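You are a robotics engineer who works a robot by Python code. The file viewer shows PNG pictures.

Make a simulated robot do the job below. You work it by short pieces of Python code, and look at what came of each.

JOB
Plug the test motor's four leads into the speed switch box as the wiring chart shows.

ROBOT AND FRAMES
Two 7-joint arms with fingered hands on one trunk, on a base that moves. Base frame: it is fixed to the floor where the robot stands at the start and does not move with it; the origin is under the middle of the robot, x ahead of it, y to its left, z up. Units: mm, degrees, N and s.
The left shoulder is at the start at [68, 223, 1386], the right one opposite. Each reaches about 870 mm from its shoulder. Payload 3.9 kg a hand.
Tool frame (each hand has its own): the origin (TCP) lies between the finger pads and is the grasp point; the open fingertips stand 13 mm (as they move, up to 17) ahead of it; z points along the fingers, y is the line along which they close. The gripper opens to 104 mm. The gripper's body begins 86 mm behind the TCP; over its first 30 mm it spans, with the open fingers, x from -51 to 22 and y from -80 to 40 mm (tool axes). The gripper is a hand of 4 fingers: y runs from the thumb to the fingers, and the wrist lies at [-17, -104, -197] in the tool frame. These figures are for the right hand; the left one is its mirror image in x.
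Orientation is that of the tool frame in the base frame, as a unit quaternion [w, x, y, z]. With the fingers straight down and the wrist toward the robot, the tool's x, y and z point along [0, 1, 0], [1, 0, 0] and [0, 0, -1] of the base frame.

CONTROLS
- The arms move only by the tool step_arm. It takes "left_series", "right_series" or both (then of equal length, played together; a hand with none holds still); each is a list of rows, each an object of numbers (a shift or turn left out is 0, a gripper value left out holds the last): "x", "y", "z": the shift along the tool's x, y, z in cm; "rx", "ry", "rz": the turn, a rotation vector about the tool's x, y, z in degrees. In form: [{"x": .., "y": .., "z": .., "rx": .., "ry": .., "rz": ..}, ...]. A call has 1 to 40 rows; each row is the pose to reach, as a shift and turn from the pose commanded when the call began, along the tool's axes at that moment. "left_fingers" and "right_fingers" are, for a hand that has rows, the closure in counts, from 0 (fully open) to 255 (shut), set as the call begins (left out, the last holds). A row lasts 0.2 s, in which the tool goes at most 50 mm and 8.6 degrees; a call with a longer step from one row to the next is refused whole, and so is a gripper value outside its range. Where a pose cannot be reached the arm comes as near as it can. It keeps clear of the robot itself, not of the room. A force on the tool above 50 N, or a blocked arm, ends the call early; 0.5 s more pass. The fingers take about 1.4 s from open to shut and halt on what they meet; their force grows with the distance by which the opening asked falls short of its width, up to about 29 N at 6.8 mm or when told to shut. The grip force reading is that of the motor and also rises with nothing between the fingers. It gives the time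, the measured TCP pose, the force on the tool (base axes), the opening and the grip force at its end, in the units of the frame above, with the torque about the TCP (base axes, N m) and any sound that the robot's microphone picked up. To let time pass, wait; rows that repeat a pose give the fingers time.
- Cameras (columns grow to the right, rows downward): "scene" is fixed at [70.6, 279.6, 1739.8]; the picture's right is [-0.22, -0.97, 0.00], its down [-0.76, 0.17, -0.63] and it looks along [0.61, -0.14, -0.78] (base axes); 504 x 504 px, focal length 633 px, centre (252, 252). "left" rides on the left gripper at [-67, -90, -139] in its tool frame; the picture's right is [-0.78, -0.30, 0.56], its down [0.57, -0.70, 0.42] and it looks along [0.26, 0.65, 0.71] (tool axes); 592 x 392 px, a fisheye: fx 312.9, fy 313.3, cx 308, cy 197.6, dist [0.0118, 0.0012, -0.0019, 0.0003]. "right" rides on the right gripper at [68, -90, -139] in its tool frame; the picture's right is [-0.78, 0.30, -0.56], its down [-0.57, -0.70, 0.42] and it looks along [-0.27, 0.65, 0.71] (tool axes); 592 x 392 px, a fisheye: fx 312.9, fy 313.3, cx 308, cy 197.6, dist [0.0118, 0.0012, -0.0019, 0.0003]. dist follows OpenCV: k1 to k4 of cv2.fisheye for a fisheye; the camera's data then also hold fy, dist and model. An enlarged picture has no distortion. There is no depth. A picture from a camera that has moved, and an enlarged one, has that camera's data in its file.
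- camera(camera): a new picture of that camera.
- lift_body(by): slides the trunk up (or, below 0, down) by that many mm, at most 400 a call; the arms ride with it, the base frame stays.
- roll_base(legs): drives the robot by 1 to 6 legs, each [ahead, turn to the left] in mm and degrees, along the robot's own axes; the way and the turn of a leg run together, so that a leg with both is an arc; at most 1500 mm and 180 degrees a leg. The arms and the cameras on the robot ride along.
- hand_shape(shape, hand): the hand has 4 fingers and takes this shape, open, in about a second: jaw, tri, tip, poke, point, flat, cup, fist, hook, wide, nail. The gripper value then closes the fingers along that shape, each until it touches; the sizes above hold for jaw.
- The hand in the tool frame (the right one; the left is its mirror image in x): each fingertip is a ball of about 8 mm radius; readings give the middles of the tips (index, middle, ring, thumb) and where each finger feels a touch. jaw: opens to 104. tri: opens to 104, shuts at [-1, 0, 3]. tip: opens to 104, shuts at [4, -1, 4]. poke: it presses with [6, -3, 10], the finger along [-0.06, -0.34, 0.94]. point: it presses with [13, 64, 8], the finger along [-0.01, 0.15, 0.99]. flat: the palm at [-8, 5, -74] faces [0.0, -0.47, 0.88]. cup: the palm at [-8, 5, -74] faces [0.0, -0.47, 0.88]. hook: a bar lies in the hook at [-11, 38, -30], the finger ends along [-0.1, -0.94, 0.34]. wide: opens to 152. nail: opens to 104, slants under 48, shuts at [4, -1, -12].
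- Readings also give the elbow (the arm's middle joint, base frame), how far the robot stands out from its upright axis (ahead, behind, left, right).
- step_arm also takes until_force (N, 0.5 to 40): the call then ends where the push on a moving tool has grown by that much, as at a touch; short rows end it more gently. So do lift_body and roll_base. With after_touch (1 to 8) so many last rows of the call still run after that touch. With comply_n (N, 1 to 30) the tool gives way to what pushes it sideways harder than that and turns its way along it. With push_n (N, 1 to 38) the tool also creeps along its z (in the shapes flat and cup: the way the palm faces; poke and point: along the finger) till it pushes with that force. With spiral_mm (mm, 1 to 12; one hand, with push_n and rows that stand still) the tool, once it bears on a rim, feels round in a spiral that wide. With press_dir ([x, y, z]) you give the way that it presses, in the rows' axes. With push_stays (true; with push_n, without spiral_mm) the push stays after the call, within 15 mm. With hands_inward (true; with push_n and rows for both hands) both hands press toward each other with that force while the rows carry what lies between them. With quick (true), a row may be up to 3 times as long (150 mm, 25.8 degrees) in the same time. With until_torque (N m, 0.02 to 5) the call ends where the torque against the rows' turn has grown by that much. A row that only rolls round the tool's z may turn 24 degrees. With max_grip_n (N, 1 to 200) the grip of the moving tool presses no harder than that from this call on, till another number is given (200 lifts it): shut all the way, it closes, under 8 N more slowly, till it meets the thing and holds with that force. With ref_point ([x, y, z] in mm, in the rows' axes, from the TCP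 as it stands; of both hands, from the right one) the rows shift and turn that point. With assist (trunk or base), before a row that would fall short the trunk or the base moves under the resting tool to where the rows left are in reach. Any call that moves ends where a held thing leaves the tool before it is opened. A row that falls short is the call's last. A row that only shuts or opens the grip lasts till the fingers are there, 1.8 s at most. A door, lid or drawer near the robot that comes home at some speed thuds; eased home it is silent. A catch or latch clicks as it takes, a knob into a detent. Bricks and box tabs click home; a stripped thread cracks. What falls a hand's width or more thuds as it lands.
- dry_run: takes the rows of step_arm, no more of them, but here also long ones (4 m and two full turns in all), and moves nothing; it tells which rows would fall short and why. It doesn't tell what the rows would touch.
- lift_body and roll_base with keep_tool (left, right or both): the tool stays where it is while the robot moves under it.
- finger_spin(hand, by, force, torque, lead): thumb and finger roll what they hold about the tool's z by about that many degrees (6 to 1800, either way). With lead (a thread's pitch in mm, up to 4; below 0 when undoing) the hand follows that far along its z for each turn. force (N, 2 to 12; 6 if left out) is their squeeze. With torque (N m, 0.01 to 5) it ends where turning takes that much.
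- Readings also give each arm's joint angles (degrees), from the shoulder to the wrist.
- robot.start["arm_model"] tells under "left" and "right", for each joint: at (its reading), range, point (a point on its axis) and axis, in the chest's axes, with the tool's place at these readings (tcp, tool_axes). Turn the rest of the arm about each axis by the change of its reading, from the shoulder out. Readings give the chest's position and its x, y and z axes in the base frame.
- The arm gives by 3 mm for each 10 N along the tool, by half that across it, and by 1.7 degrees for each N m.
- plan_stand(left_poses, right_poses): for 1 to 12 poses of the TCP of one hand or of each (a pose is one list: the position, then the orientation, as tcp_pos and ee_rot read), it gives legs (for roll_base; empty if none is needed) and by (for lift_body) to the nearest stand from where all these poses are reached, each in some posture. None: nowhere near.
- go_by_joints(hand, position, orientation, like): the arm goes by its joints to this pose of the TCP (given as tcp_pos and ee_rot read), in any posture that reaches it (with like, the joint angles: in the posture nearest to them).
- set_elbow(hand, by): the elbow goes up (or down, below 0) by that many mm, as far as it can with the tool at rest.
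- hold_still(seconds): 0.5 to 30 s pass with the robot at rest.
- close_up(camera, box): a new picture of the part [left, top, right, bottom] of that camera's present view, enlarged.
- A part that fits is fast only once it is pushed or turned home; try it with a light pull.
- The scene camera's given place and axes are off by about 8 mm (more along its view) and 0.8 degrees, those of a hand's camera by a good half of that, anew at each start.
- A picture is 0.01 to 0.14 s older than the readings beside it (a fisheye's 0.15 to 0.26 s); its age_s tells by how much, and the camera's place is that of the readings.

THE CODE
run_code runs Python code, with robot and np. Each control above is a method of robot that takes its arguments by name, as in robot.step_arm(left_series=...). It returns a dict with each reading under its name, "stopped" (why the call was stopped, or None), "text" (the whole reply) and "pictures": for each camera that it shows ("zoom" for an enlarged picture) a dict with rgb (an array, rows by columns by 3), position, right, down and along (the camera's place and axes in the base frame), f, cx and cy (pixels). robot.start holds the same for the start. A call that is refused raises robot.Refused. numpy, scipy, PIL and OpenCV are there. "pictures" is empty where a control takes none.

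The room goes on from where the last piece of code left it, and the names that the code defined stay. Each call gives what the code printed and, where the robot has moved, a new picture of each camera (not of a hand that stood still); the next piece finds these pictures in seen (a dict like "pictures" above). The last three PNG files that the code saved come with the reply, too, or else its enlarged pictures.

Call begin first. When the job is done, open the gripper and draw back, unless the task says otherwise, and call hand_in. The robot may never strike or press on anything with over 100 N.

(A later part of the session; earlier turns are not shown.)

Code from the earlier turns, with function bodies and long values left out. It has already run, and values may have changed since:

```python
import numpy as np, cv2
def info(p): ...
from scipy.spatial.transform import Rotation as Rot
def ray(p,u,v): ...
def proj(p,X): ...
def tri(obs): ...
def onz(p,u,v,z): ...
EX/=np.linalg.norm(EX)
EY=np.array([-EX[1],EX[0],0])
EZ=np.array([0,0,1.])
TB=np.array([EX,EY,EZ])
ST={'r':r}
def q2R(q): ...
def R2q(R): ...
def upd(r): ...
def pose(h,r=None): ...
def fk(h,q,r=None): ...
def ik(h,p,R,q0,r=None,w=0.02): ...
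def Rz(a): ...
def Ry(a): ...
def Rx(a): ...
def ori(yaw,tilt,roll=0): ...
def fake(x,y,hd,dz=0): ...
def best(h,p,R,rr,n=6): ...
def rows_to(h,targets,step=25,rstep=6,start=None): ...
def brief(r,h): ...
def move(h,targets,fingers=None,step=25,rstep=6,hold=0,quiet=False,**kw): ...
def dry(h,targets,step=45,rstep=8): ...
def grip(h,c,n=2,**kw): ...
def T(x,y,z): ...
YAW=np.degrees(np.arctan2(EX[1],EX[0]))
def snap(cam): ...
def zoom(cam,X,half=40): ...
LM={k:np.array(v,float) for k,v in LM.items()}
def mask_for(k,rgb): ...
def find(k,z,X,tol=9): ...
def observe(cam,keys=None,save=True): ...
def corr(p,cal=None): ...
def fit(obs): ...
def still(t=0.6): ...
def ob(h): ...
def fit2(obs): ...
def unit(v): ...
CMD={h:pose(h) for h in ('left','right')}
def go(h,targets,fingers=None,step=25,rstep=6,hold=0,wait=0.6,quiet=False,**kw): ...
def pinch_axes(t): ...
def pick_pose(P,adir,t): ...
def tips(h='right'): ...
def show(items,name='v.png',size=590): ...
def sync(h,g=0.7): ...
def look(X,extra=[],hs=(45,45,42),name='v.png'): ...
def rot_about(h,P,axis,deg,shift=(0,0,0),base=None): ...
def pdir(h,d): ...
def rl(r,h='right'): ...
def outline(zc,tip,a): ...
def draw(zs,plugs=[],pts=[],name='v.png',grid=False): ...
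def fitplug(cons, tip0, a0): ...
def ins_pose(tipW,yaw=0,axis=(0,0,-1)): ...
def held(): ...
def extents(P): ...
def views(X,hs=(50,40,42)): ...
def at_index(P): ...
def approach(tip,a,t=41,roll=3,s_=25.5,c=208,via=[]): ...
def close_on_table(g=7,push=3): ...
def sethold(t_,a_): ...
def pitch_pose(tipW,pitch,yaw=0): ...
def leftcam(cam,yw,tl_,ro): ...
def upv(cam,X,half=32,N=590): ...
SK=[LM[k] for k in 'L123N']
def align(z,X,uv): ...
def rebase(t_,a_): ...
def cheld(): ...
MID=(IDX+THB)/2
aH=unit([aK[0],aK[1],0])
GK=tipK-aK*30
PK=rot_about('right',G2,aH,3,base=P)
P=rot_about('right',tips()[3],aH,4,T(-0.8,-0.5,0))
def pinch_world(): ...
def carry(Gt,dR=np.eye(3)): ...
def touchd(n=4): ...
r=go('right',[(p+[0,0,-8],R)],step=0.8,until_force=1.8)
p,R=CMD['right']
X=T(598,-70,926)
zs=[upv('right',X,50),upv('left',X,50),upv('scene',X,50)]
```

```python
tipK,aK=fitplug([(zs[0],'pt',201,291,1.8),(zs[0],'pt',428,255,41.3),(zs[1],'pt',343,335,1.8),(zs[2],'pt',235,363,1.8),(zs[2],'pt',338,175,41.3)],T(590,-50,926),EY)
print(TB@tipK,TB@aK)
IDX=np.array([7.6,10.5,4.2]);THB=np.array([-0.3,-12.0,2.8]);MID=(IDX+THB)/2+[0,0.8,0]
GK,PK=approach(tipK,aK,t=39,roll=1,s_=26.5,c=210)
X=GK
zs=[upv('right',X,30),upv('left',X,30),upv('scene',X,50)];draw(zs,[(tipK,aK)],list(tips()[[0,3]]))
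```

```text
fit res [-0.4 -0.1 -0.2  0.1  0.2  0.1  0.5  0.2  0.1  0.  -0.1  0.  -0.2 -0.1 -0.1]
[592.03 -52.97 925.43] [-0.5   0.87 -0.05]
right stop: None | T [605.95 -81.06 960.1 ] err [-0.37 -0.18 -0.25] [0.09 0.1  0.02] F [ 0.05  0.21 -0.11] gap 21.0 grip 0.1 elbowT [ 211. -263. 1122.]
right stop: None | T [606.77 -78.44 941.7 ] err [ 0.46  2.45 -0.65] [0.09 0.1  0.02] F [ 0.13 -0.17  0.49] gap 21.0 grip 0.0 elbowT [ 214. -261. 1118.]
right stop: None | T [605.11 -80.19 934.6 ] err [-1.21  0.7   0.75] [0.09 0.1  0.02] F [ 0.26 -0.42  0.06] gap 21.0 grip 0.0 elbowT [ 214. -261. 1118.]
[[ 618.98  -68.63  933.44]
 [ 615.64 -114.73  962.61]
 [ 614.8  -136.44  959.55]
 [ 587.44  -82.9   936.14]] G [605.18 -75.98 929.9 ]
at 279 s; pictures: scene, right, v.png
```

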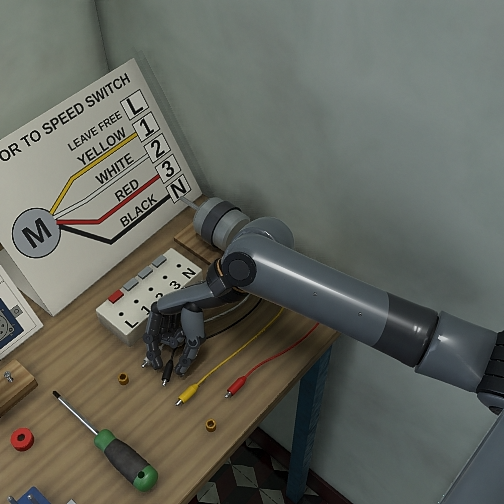

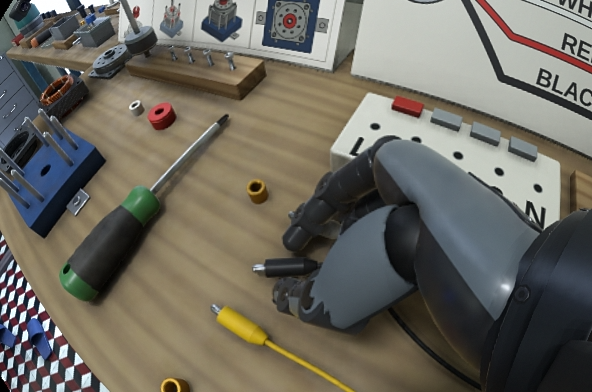

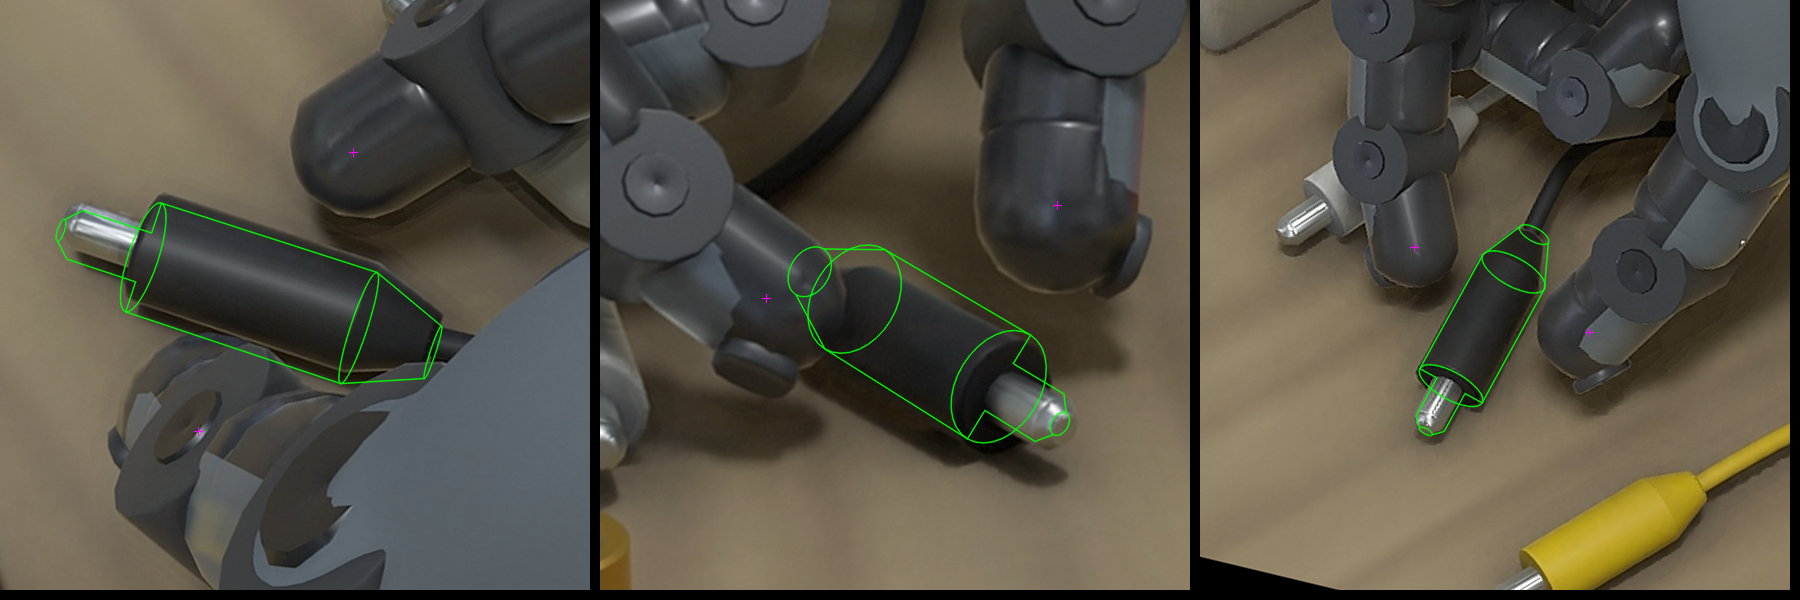

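```python
p,R=CMD['right']
go('right',[(p+[0,0,-7],R)],step=0.8,until_force=1.8)
def press(n,push,**kw):
    r=upd(robot.step_arm(right_series=[dict(x=0)]*n,push_n=push,press_dir=pdir('right',[0,0,-1]),**kw));rl(r);print((TB@tips().T).T[[0,3]]);return r
press(5,8)
press(8,8,right_fingers=255,max_grip_n=11)
X=GK
zs=[upv('right',X,30),upv('left',X,30),upv('scene',X,40)];draw(zs,[],list(tips()[[0,3]]),name='a.png')
CMD['right']=pose('right');p,R=CMD['right']
go('right',[(p+[0,0,8],R)],step=2);touchd()
X=GK+[0,0,5]
zs=[upv('right',X,30),upv('left',X,30),upv('scene',X,40)];draw(zs,[],list(tips()[[0,3]]),name='b.png')
```

```text
right stop: stopped in row 6 (right hand): the force on the tool changed by as much as was asked; the commanded pose now lies on the row's line, as far along as the tool got | T [606.63 -81.32 931.1 ] err [ 0.32 -0.43  4.25] [-0.01  0.05  0.02] F [-0.13 -0.3   1.68] gap 20.4 grip 0.2 elbowT [ 213. -261. 1121.]
{'ft_force': [0.4, -0.2, 7.8], 'mean force': [0.69, -0.8, 6.41], 'wrist_torque': [0.12, 0.0, -0.02], 'finger_gap': 18.8, 'grip_force': 0.1, 'fingertips': [[8.1, 14.8, 4.3], [-10.5, -2.6, -44.4], [-29.4, -7.5, -54.4], [-0.2, -17.8, 2.2]], 'touch': [[3.4, 16.2, 12.6], None, None, None]} None
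[[619.73 -69.07 929.88]
 [589.49 -83.78 932.16]]
{'ft_force': [0.3, 3.2, 8.8], 'mean force': [0.88, 1.3, 8.08], 'wrist_torque': [-0.01, 0.09, -0.06], 'finger_gap': 0.2, 'grip_force': 10.6, 'fingertips': [[6.4, 6.5, 5.1], [-10.4, -1.4, -57.0], [-29.8, -4.9, -63.8], [-1.2, -11.7, 3.1]], 'touch': [[3.9, 3.2, 5.7], None, None, [-1.8, -7.5, 6.9]]} None
[[612.23 -70.41 930.67]
 [595.75 -81.43 930.83]]
right stop: None | T [605.95 -81.56 935.2 ] err [-1.81 -1.77 -4.6 ] [-0.38  0.19  0.01] F [ 0.12  0.22 -0.23] gap 0.2 grip 4.9 elbowT [ 213. -259. 1120.]
touch [3.65 2.8  5.73] [ 0.25 -7.    5.93] dist 10.4 gap 0.2 grip 5.3 tips [6.4, 6.5, 5.1] [-1.2, -11.7, 3.1]
at 290 s; pictures: scene, right, a.png, b.png
```

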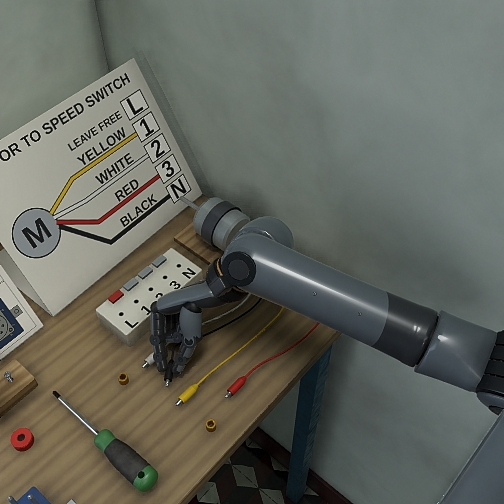

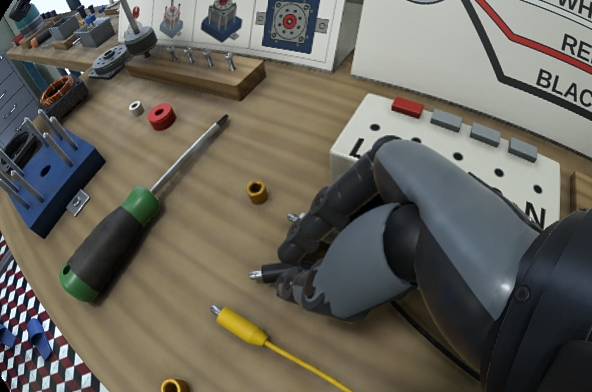

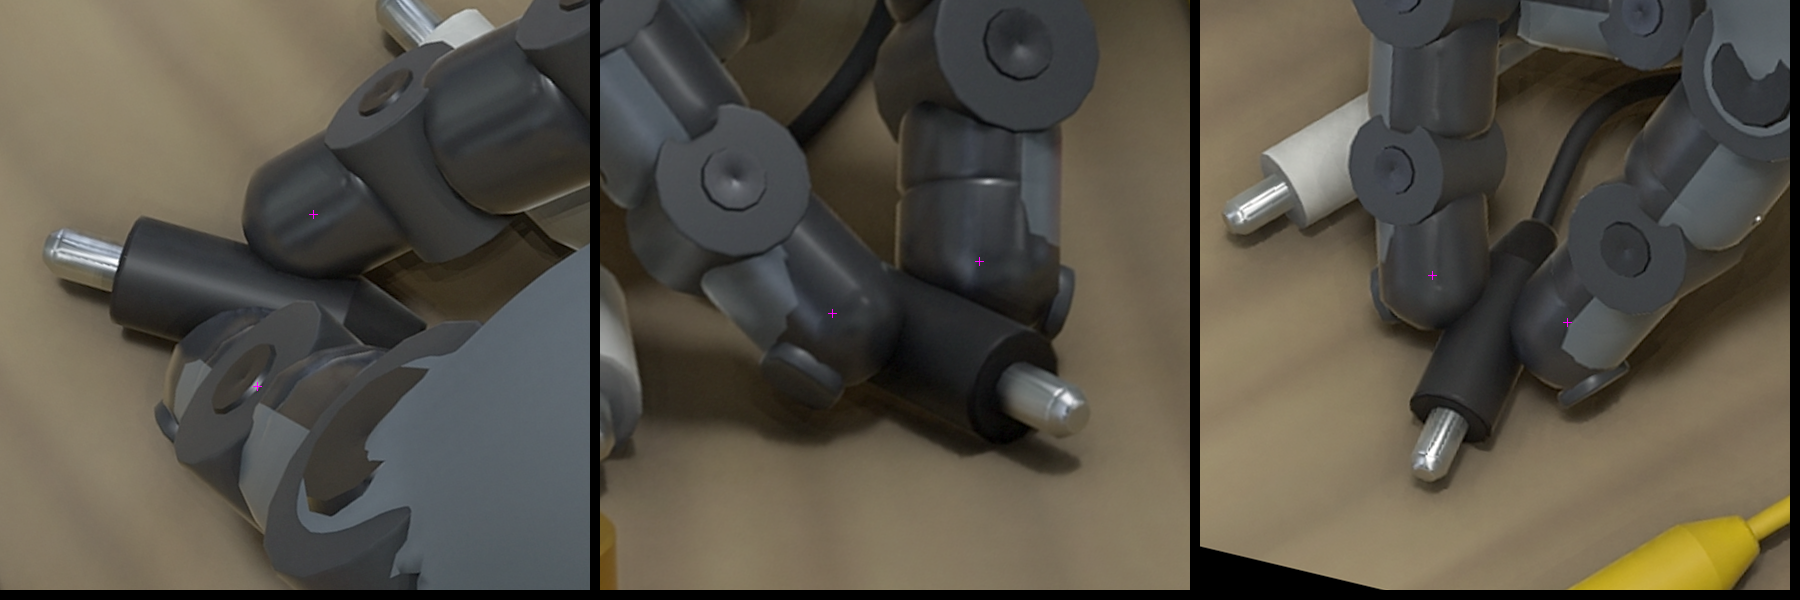

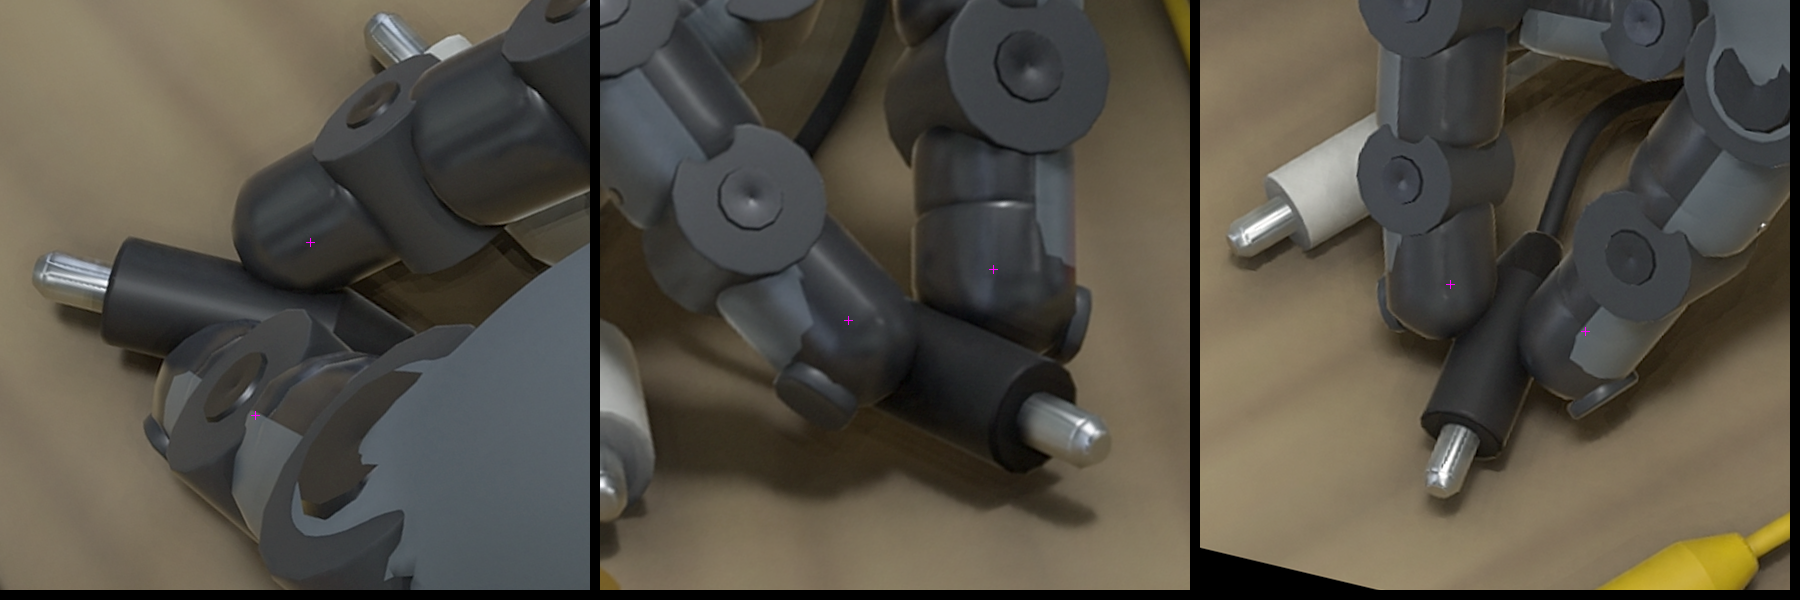

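```python
r=upd(robot.step_arm(right_series=[dict(x=0)]*2,right_fingers=255,max_grip_n=8));touchd(2)
sync('right',0.8)
tipK,aK=fitplug([(zs[0],'pt',47,272,1.8),(zs[0],'ln',130,237,6),(zs[0],'ln',235,259,6),(zs[0],'ln',112,341,6),(zs[1],'pt',490,441,1.8),(zs[1],'pt',426,415,9.5),(zs[2],'pt',243,481,1.8),(zs[2],'pt',346,238,41.3)],tipK+[0,0,5],aK)
sethold(tipK,aK)
def edge_pose(tipW,roll=-20,adir=None):
    A=EY if adir is None else unit(adir)
    P=ins_pose(tipW,0,A);return rot_about('right',np.array(tipW),A,roll,base=P)
PE=edge_pose(T(680.5,-59.5,962));extents(PE)
for t in (IDX,THB): print(TB@(PE[0]+PE[1]@t))
q,e_=ik('right',PE[0],PE[1],np.array(ST['r']['right_joint angles']));print(q.round(),e_,(fk('right',q)[2]@TB.T).round())
```

```text
touch [3.9 2.6 5.9] [ 0.6  -6.2   6.75] dist 9.4 gap 0.4 grip 3.2 tips [6.4, 6.5, 5.1] [-1.5, -12.8, 3.4]
fit res [ 0.8 -0.4 -0.3 -0.2  0.1 -0.7  0.4  0.1  0.2 -0.5 -0.5  0.5 -0.4  1.  -0.2 -0.1  0.3 -0.1]
tipT [587.99 -53.86 927.14] [-0.56  0.83 -0.07] tool {'tip': array([17.76, -9.82, 27.08]), 'a': array([ 0.63, -0.35,  0.69])}
  along 28.0 off [6.74 4.98 4.67]
  along 27.6 off [-10.59  -6.73   4.79]
   cam [ 555. -112. 1098.]   wrist [ 511. -204. 1065.]   mcp [ 693. -151. 1046.]   ringkn [ 687. -146.  958.]   palm [ 644. -181.  979.]   thumbbase [ 604.  -98. 1016.]   idxPIP [ 706. -124. 1004.]
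[690.14 -88.79 971.44]
[667.75 -87.   963.29]
[ -4.   0.  -3.  99.  33. -36.  21.] 0.0072621797153703425 [[ 156.  -93. 1387.]
 [ 154. -162. 1387.]
 [ 148. -162. 1301.]
 [ 164. -161. 1097.]
 [ 275. -158. 1077.]
 [ 510. -204. 1064.]
 [ 556. -185. 1041.]]
at 292 s; pictures: scene
```

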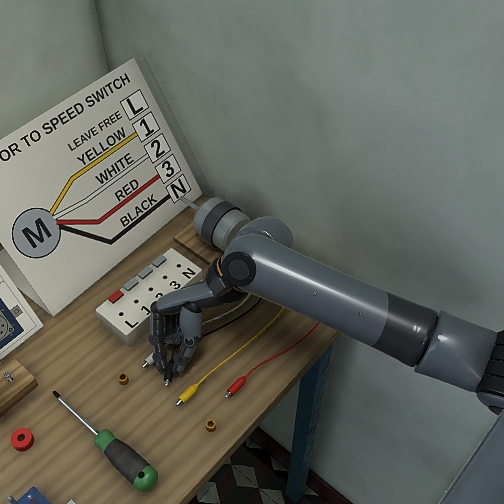

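```python
p,R=CMD['right']
A3=unit(EY-0.05*EZ)
PE=edge_pose(T(680.5,-58.5,960.6),-20,A3)
hi=edge_pose(T(640,-58,972),-12,A3)
r=go('right',[(p+[0,0,22],R)],step=4);touchd(2)
if not r['stopped']:
    r=go('right',[hi],step=4,rstep=2.5);touchd(2)
if not r['stopped']:
    r=go('right',[(PE[0]+[0,0,9],PE[1])],step=4,rstep=2,until_force=3);touchd(2)
t_,a_=cheld();X=t_-a_*22
zs=[upv('right',X,36),upv('left',X,36),upv('scene',X,50)];draw(zs,[(t_,a_)],SK+[T(677.3,y,955.9) for y in (-66,-90,-120)])
```

```text
right stop: None | T [606.3  -79.58 956.9 ] err [ 0.    1.52 -1.14] [-0.06  0.05  0.  ] F [-0.2   0.26 -0.05] gap 0.4 grip 3.3 elbowT [ 213. -265. 1120.]
touch [3.9  3.6  5.85] [-0.45 -6.15  5.85] dist 10.7 gap 0.2 grip 3.3 tips [7.3, 8.2, 5.0] [0.0, -12.1, 3.3]
right stop: None | T [638.98 -91.07 978.7 ] err [ 0.81  0.02 -0.16] [-0.27  0.06  0.03] F [ 0.47 -0.22 -0.31] gap 0.2 grip 3.5 elbowT [ 134. -210. 1104.]
touch [4.4  3.85 6.  ] [-0.05 -6.    6.7 ] dist 10.8 gap 0.2 grip 4.2 tips [7.3, 8.2, 5.0] [0.0, -12.1, 3.3]
right stop: None | T [677.03 -92.61 975.5 ] err [-0.94 -1.   -0.66] [ 0.11 -0.22  0.12] F [-0.06  0.08 -0.04] gap 0.2 grip 3.4 elbowT [ 161. -217. 1104.]
touch [4.15 4.25 5.95] [ 0.1  -5.65  5.85] dist 10.7 gap 0.4 grip 3.9 tips [7.3, 8.2, 5.0] [-0.1, -11.7, 3.5]
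at 304 s; pictures: scene, right, v.png
```

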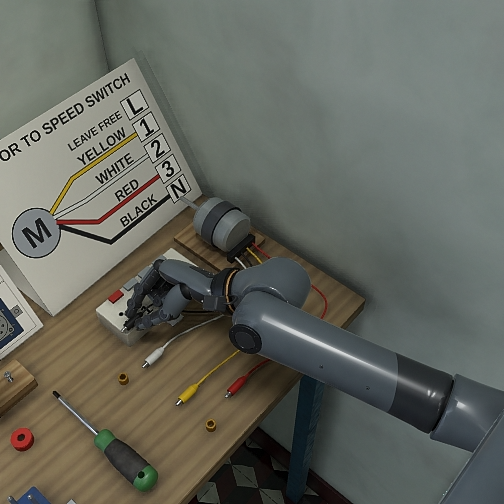

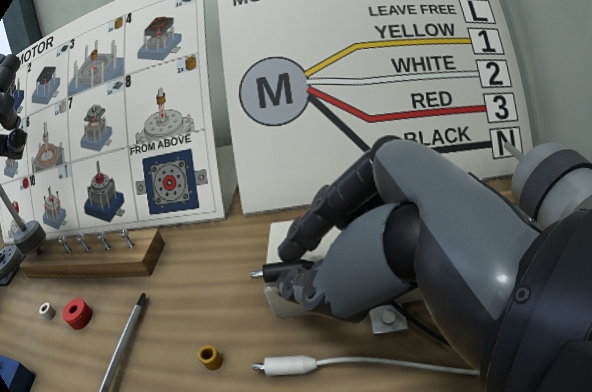

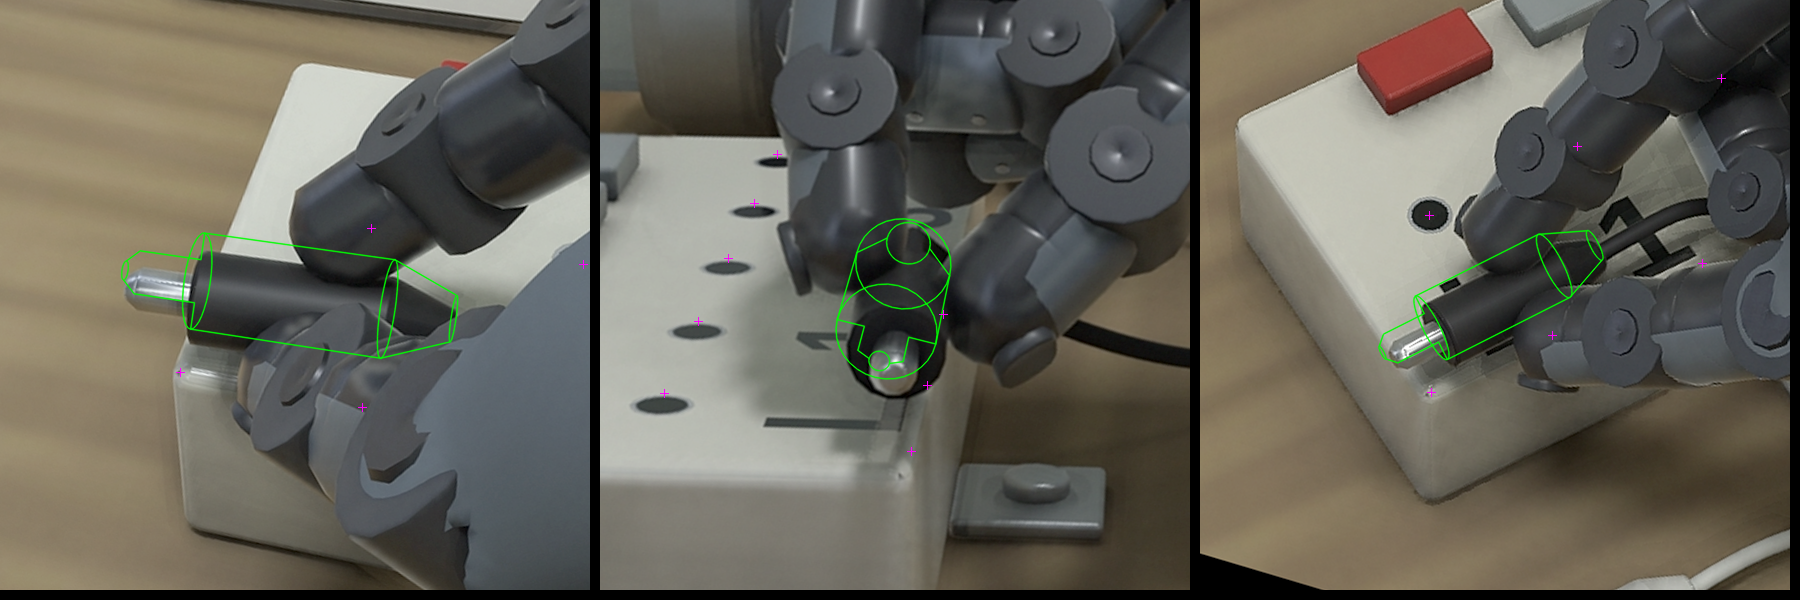

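```python
align(zs[1],LM['L'],(62,405))
t_,a_=fitplug([(zs[0],'pt',138,286,1.8),(zs[0],'ln',205,252,6),(zs[0],'ln',295,264,6),(zs[0],'ln',195,342,6),(zs[1],'pt',293,372,1.8),(zs[1],'pt',295,349,9.5),(zs[2],'pt',200,353,1.8),(zs[2],'pt',398,252,41.3)],t_,a_)
print(TB@t_,TB@a_,TB@(t_-27*a_));rebase(t_,a_)
print('edge from left view',[TB@onz(zs[1],u,v,954) for u,v in ((316,482),(368,262))])
PE=edge_pose(T(680.3,-58.5,961),-20,A3)
r=go('right',[(PE[0]+[0,0,3],PE[1])],step=1.5,rstep=1.5,until_force=2)
r=go('right',[(PE[0]+[0,0,-3],PE[1])],step=0.6,until_force=1.8);rl(ST['r']);touchd(2)
X=T(680,-80,963)
zs=[upv('right',X,36),upv('left',X,30),upv('scene',X,50)];draw(zs,[],SK+[T(677.3,y,955.9) for y in (-66,-90,-120)])
```

```text
fit res [ 0.2 -0.2 -0.1 -0.6 -0.4 -0.3  0.  -0.   0.1 -0.1 -0.  -0.1 -0.3 -0.  -0.2 -0.2  0.  -0.1]
[678.8  -59.27 968.89] [-0.03  1.   -0.  ] [679.74 -86.26 969.02]
tool {'tip': array([ 16.51, -11.25,  26.45]), 'a': array([ 0.66, -0.37,  0.65])}
edge from left view [array([676.38, -64.45, 954.  ]), array([ 675.9 , -157.09,  954.  ])]
right stop: None | T [678.85 -90.48 971.6 ] err [ 0.49 -0.06 -1.12] [-0.16 -0.14 -0.09] F [ 0.52 -0.1   0.03] gap 0.3 grip 3.4 elbowT [ 162. -211. 1101.]
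right stop: stopped in row 10 (right hand): the force on the tool changed by as much as was asked; the commanded pose now lies on the row's line, as far along as the tool got | T [679.01 -90.1  968.9 ] err [0.64 0.32 2.18] [-0.16 -0.14 -0.09] F [ 0.13 -0.78  1.15] gap 0.3 grip 3.6 elbowT [ 163. -213. 1102.]
{'ft_force': [0.5, -1.0, 1.3], 'mean force': [0.57, -0.55, 1.15], 'wrist_torque': [0.01, -0.01, 0.0], 'finger_gap': 0.3, 'grip_force': 3.6, 'fingertips': [[7.3, 8.2, 5.0], [-10.6, -3.0, -53.1], [-29.7, -5.9, -61.0], [0.0, -10.0, 2.7]], 'touch': [[3.7, 5.0, 6.3], None, None, [0.8, -4.3, 6.6]]} None
touch [3.9  3.1  6.05] [ 0.25 -5.5   5.95] dist 9.3 gap 1.4 grip 3.4 tips [6.4, 6.2, 5.4] [-0.8, -12.0, 3.3]
at 310 s; pictures: scene, right, v.png
```

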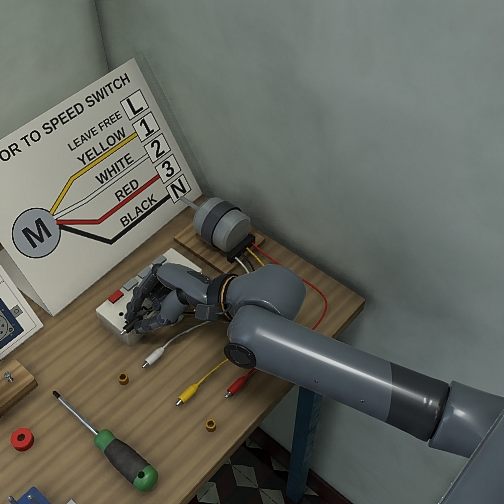

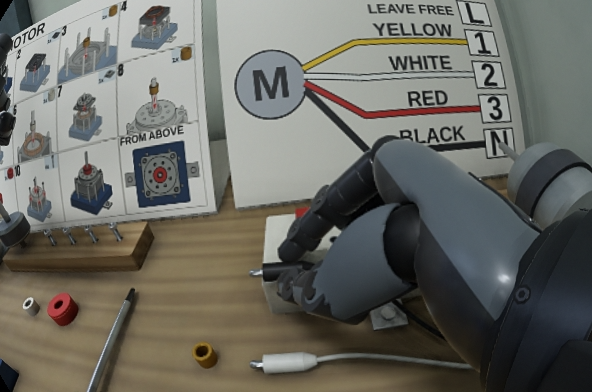

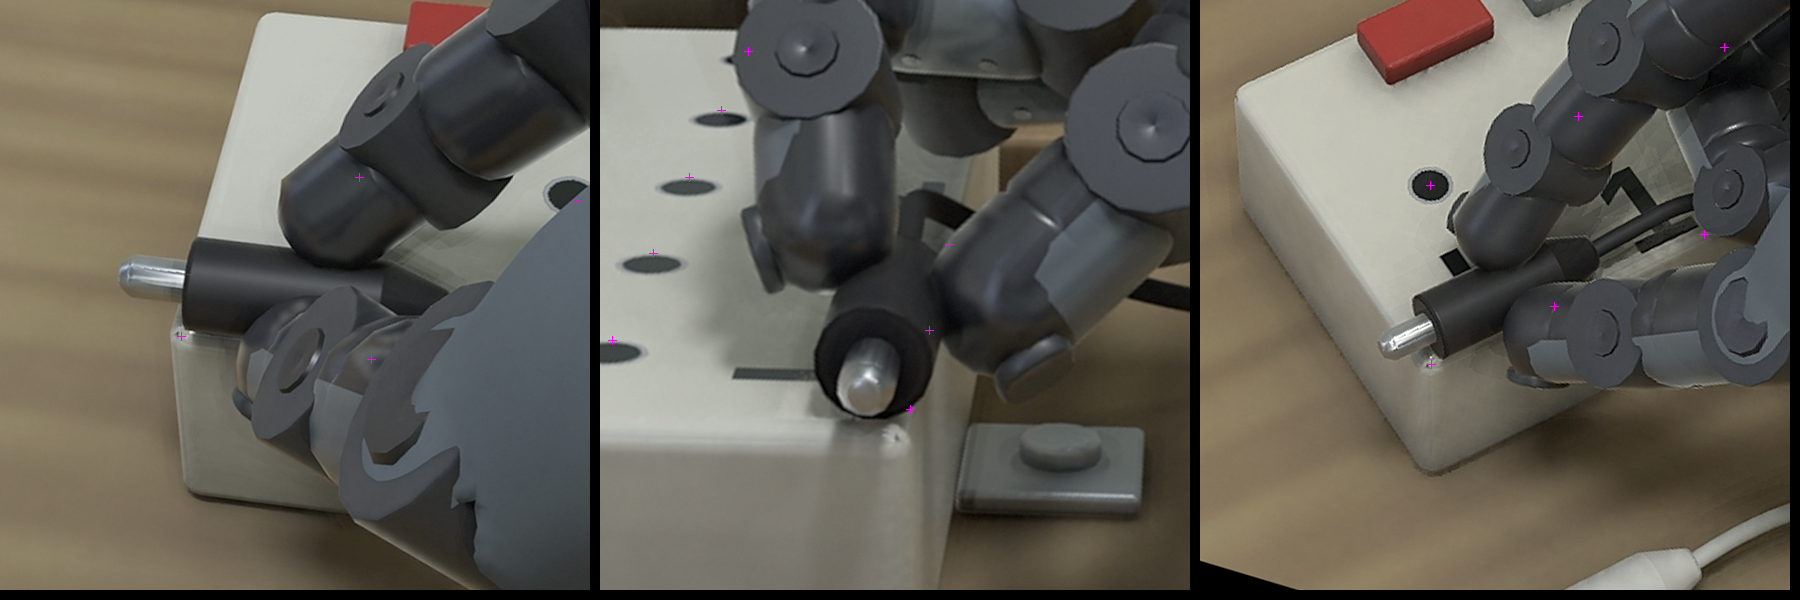

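```python
CMD['right']=(PE[0]+[0,0,-1.0],PE[1])
grip('right',222,n=3);rl(still())
X=T(680,-80,963)
zs=[upv('right',X,36),upv('left',X,30),upv('scene',X,50)];draw(zs,[],list(tips()[[0,3]]),name='a.png')
GE=T(680.8,-86,961.9)
u_=EZ*np.cos(np.radians(17))-EX*np.sin(np.radians(17))
P=rot_about('right',GE,EY,3,-3.7*u_)
r=go('right',[P],step=0.7,rstep=0.7,until_force=2);rl(ST['r'])
zs=[upv('right',X,36),upv('left',X,30),upv('scene',X,50)];draw(zs,[],list(tips()[[0,3]])+[GE],name='b.png');print((TB@tips().T).T)
```

```text
right c 222 gap 11.7 grip 0.0 tips [[8.7, 13.5, 5.6], [-10.6, -4.1, -46.1], [-29.4, -6.6, -54.1], [-0.3, -16.4, 2.3]] F [-0.3, 0.2, -0.5] None
{'ft_force': [0.0, -0.1, 0.3], 'mean force': [-0.12, -0.06, -0.1], 'wrist_torque': [0.0, 0.01, 0.0], 'finger_gap': 11.7, 'grip_force': 0.1, 'fingertips': [[8.7, 13.5, 5.6], [-10.6, -4.1, -46.1], [-29.4, -6.6, -54.1], [-0.3, -16.4, 2.3]]} None
right stop: None | T [680.49 -89.95 965.9 ] err [0.68 0.47 0.6 ] [-0.24 -0.2   0.05] F [-0.04  0.04  0.07] gap 11.7 grip 0.1 elbowT [ 169. -213. 1102.]
{'ft_force': [0.2, 0.0, -0.5], 'mean force': [-0.06, 0.01, 0.07], 'wrist_torque': [0.01, -0.02, -0.01], 'finger_gap': 11.7, 'grip_force': 0.1, 'fingertips': [[8.7, 13.5, 5.6], [-10.6, -4.1, -46.1], [-29.4, -6.6, -54.1], [-0.3, -16.4, 2.3]]} None
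[[ 696.45  -85.29  969.5 ]
 [ 659.37 -124.19  991.12]
 [ 650.91 -141.39  983.61]
 [ 666.04  -82.81  962.07]]
at 315 s; pictures: scene, right, a.png, b.png
```

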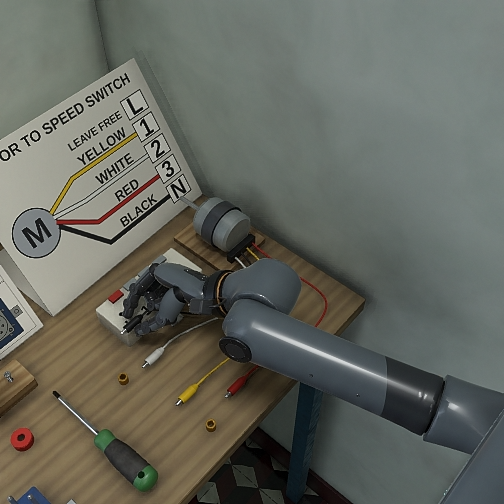

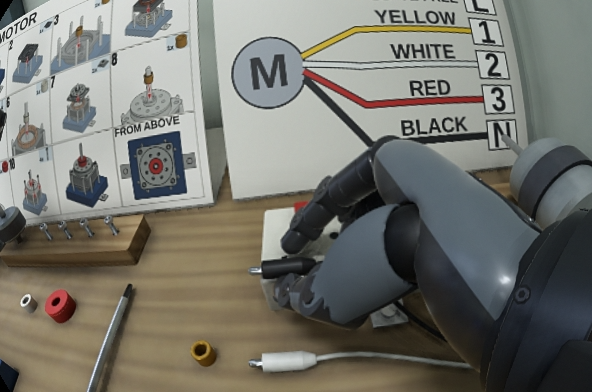

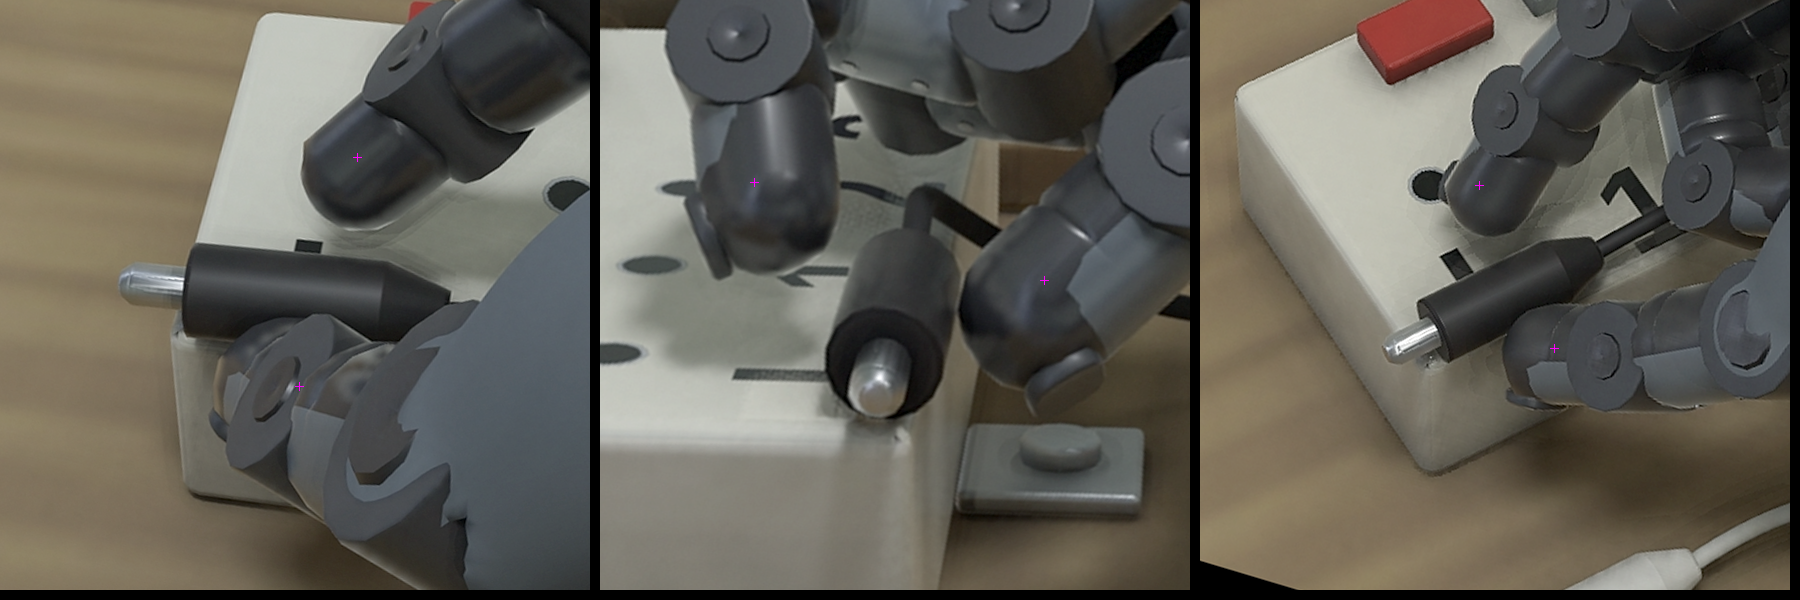

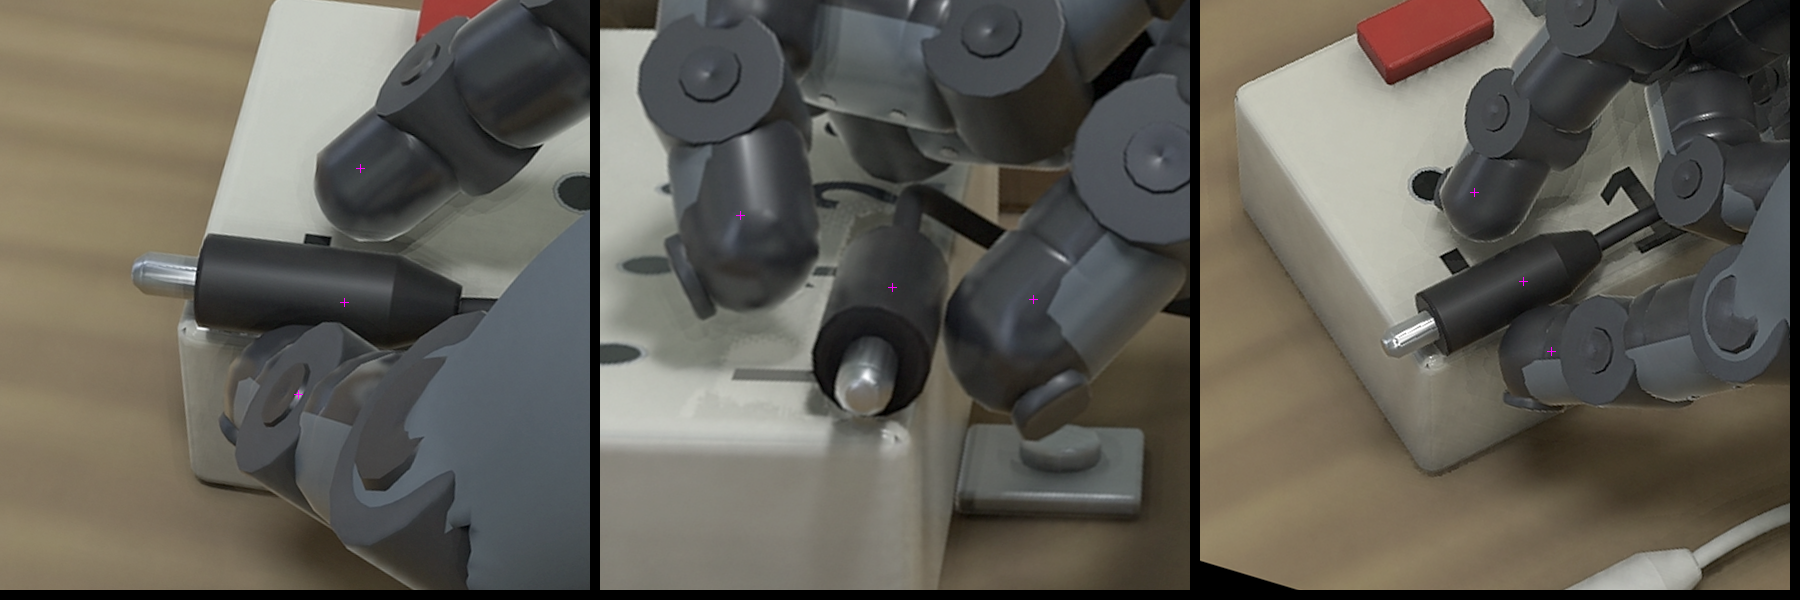

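```python
p,R=CMD['right']
r=go('right',[(p+T(-0.4,0,-2.2),R)],step=0.6,until_force=2);rl(ST['r'])
r=grip('right',255,n=6,max_grip_n=9);touchd(2)
zs=[upv('right',X,36),upv('left',X,30),upv('scene',X,50)];draw(zs,[],list(tips()[[0,3]])+[GE],name='a.png')
p,R=CMD['right']
r=go('right',[(p+T(0,0,4),R)],step=1.5);touchd(3)
for g in (16,25):
    r=upd(robot.step_arm(right_series=[dict(x=0)]*4,right_fingers=255,max_grip_n=g));print(g,r['stopped']);touchd(3)
zs=[upv('right',X,36),upv('left',X,30),upv('scene',X,50)];draw(zs,[],list(tips()[[0,3]]),name='b.png')
```

```text
right stop: None | T [680.23 -90.13 961.6 ] err [ 0.82  0.29 -1.5 ] [-0.24 -0.2   0.05] F [-0.12 -0.14  0.19] gap 11.7 grip 0.1 elbowT [ 170. -216. 1102.]
{'ft_force': [-0.1, -0.2, -0.5], 'mean force': [-0.01, -0.18, 0.19], 'wrist_torque': [0.02, -0.01, 0.03], 'finger_gap': 11.7, 'grip_force': 0.1, 'fingertips': [[8.7, 13.5, 5.6], [-10.6, -4.1, -46.1], [-29.4, -6.6, -54.1], [-0.3, -16.4, 2.3]]} None
right c 255 gap 7.4 grip 4.5 tips [[8.3, 10.4, 4.6], [-11.7, -4.4, -54.3], [-29.7, -5.7, -61.2], [0.2, -13.2, 3.4]] F [0.1, 0.1, 0.2] None
touch [5.45 4.95 4.25] [ 2.7  -6.45  2.85] dist 11.8 gap 7.4 grip 4.0 tips [8.3, 10.4, 4.6] [0.2, -13.2, 3.4]
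right stop: None | T [678.65 -90.08 966.6 ] err [-0.76  0.34 -0.5 ] [-0.16 -0.29 -0.04] F [ 0.01 -0.04 -0.21] gap 6.0 grip 3.5 elbowT [ 167. -214. 1103.]
touch [6.23 5.1  4.03] [ 2.13 -7.2   4.27] dist 13.0 gap 6.0 grip 3.9 tips [8.3, 10.4, 4.6] [0.2, -13.2, 3.4]
16 None
touch [5.8 5.9 4.2] [ 1.93 -5.73  3.  ] dist 12.3 gap 5.9 grip 7.1 tips [8.3, 10.4, 4.6] [0.1, -12.0, 1.9]
25 None
touch [5.63 4.87 3.9 ] [ 2.17 -6.03  3.23] dist 11.5 gap 5.5 grip 10.9 tips [7.7, 8.8, 4.6] [0.1, -12.0, 1.9]
at 327 s; pictures: scene, right, a.png, b.png
```

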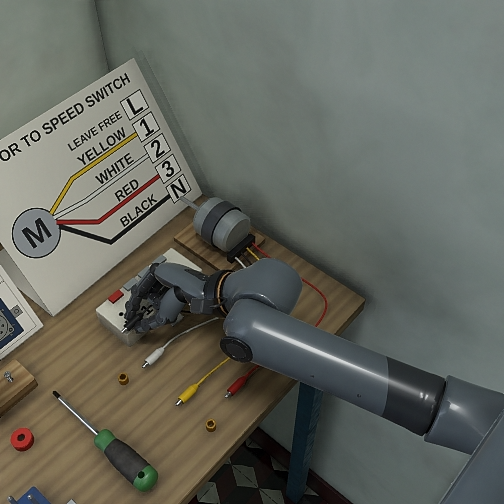

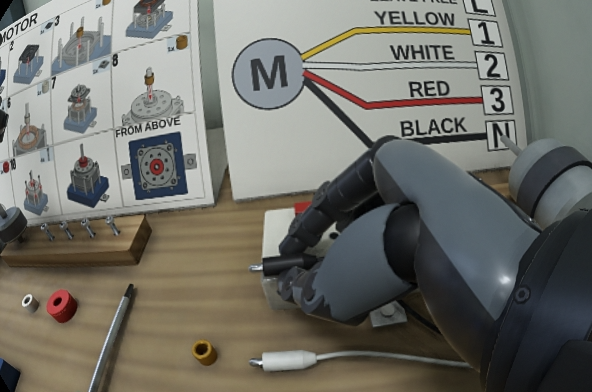

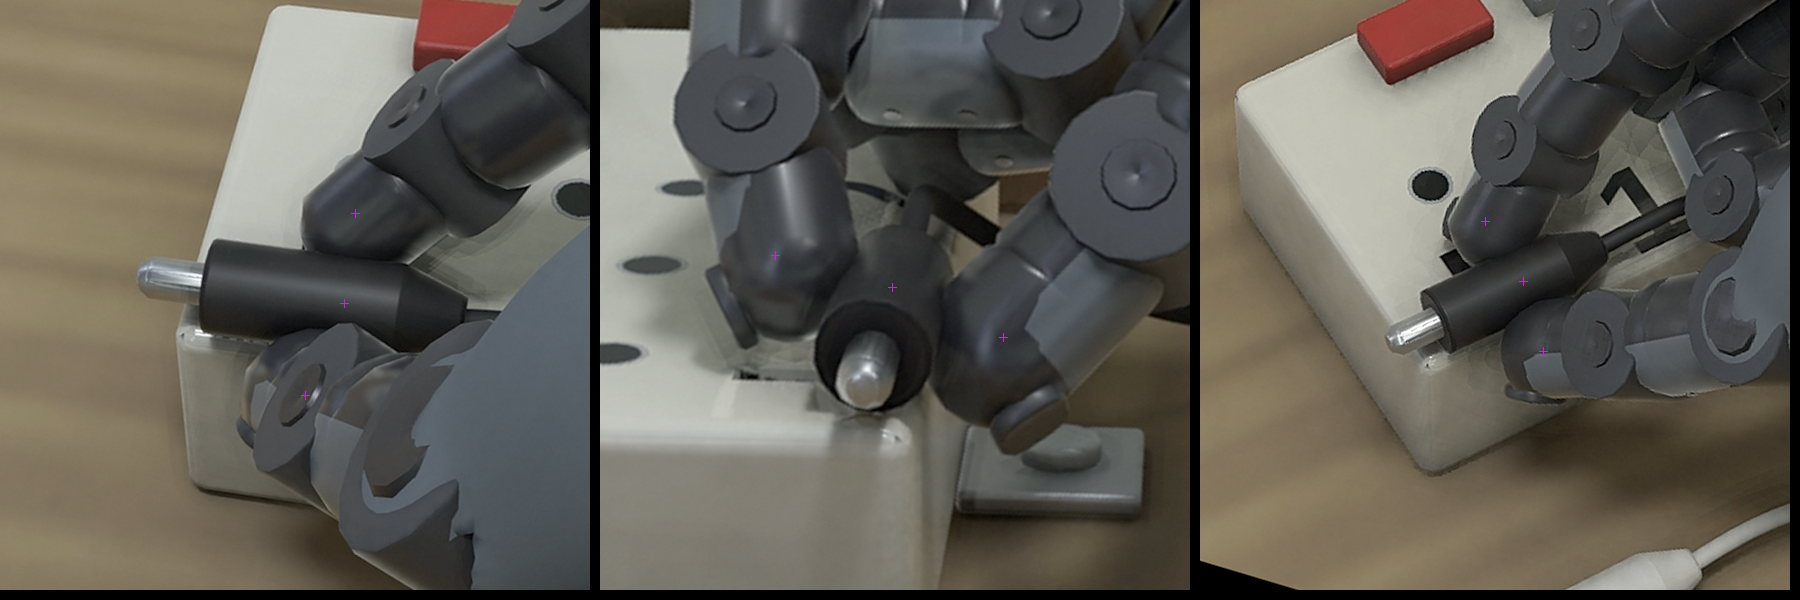

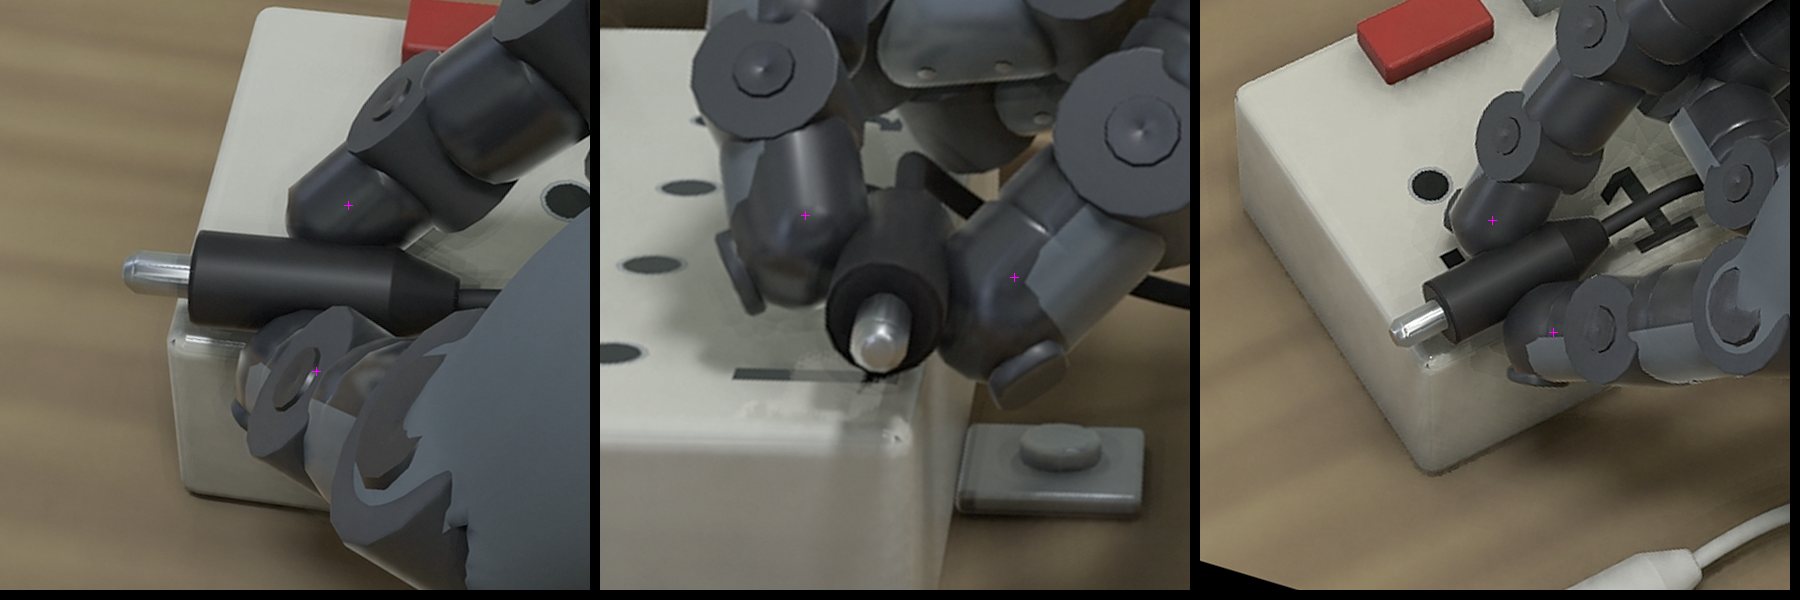

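```python
align(zs[1],LM['1'],(52,264))
t_,a_=fitplug([(zs[0],'pt',136,272,1.8),(zs[0],'ln',200,231,6),(zs[0],'ln',385,246,6),(zs[0],'ln',200,324,6),(zs[0],'pt',456,297,41.3),(zs[1],'pt',277,346,1.8),(zs[1],'pt',284,315,9.5),(zs[2],'pt',203,334,1.8),(zs[2],'pt',403,232,41.3)],T(680,-59,966),EY)
print(TB@t_,TB@a_);rebase(t_,a_)
def to_socket(k,yaw=25,h=9):
    p,R=CMD['right'];Ys=(TB@LM[k])[1]
    tg=[(p+T(-4,0,20),R),pitch_pose(T(665,min(-75,Ys+70),978),45,5),ins_pose(T(672,min(-95,Ys+35),975),yaw-5)]
    for P in tg:
        r=go('right',[P],step=6,rstep=3,wait=0.5)
        if r['stopped']: return r
    r=go('right',[ins_pose(LM[k]+[0,0,h+5],yaw),ins_pose(LM[k]+[0,0,h],yaw)],step=4,rstep=2,until_force=3);touchd(2);return r
to_socket('N')
t_,a_=cheld();X=LM['N']+[0,0,20]
zs=[upv('right',X,36),upv('left',X,36)];draw(zs,[(t_,a_)],SK)
```

```text
fit res [ 0.6 -0.1  0.3 -0.8 -0.7  0.1  0.5 -0.7 -0.  -0.5 -0.3 -0.3 -0.6 -0.4 -0.4 -0.5  0.7 -0.3 -0.4  0.  -0.3]
[679.51 -59.15 964.83] [ 0.02  1.   -0.07]
tool {'tip': array([ 20.31, -11.53,  20.92]), 'a': array([ 0.65, -0.35,  0.67])}
right stop: None | T [676.34 -87.99 986.  ] err [ 0.93  2.43 -1.1 ] [-0.24 -0.2   0.05] F [-0.28  0.02 -0.33] gap 5.5 grip 11.2 elbowT [ 161. -213. 1102.]
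right stop: None | T [ 667.39 -155.39 1000.  ] err [-0.    0.38 -0.12] [-0.35  0.06 -0.07] F [-0.15  0.25 -0.4 ] gap 5.6 grip 10.8 elbowT [ 215. -226. 1108.]
right stop: None | T [ 672.44 -169.08 1006.1 ] err [-0.01 -0.49 -0.25] [-0.33 -0.25  0.13] F [ 0.11 -0.02 -0.38] gap 5.6 grip 11.5 elbowT [ 222. -263. 1124.]
right stop: None | T [ 711.68 -203.97  996.9 ] err [ 0.94 -0.42  0.67] [-0.05 -0.18 -0.19] F [-0.06  0.02 -0.02] gap 6.1 grip 11.4 elbowT [ 234. -283. 1134.]
touch [6.2 4.4 3.9] [ 2.75 -6.85  2.85] dist 11.8 gap 6.1 grip 11.1 tips [7.4, 8.5, 4.2] [0.9, -12.3, 3.2]
at 342 s; pictures: scene, right, v.png
```

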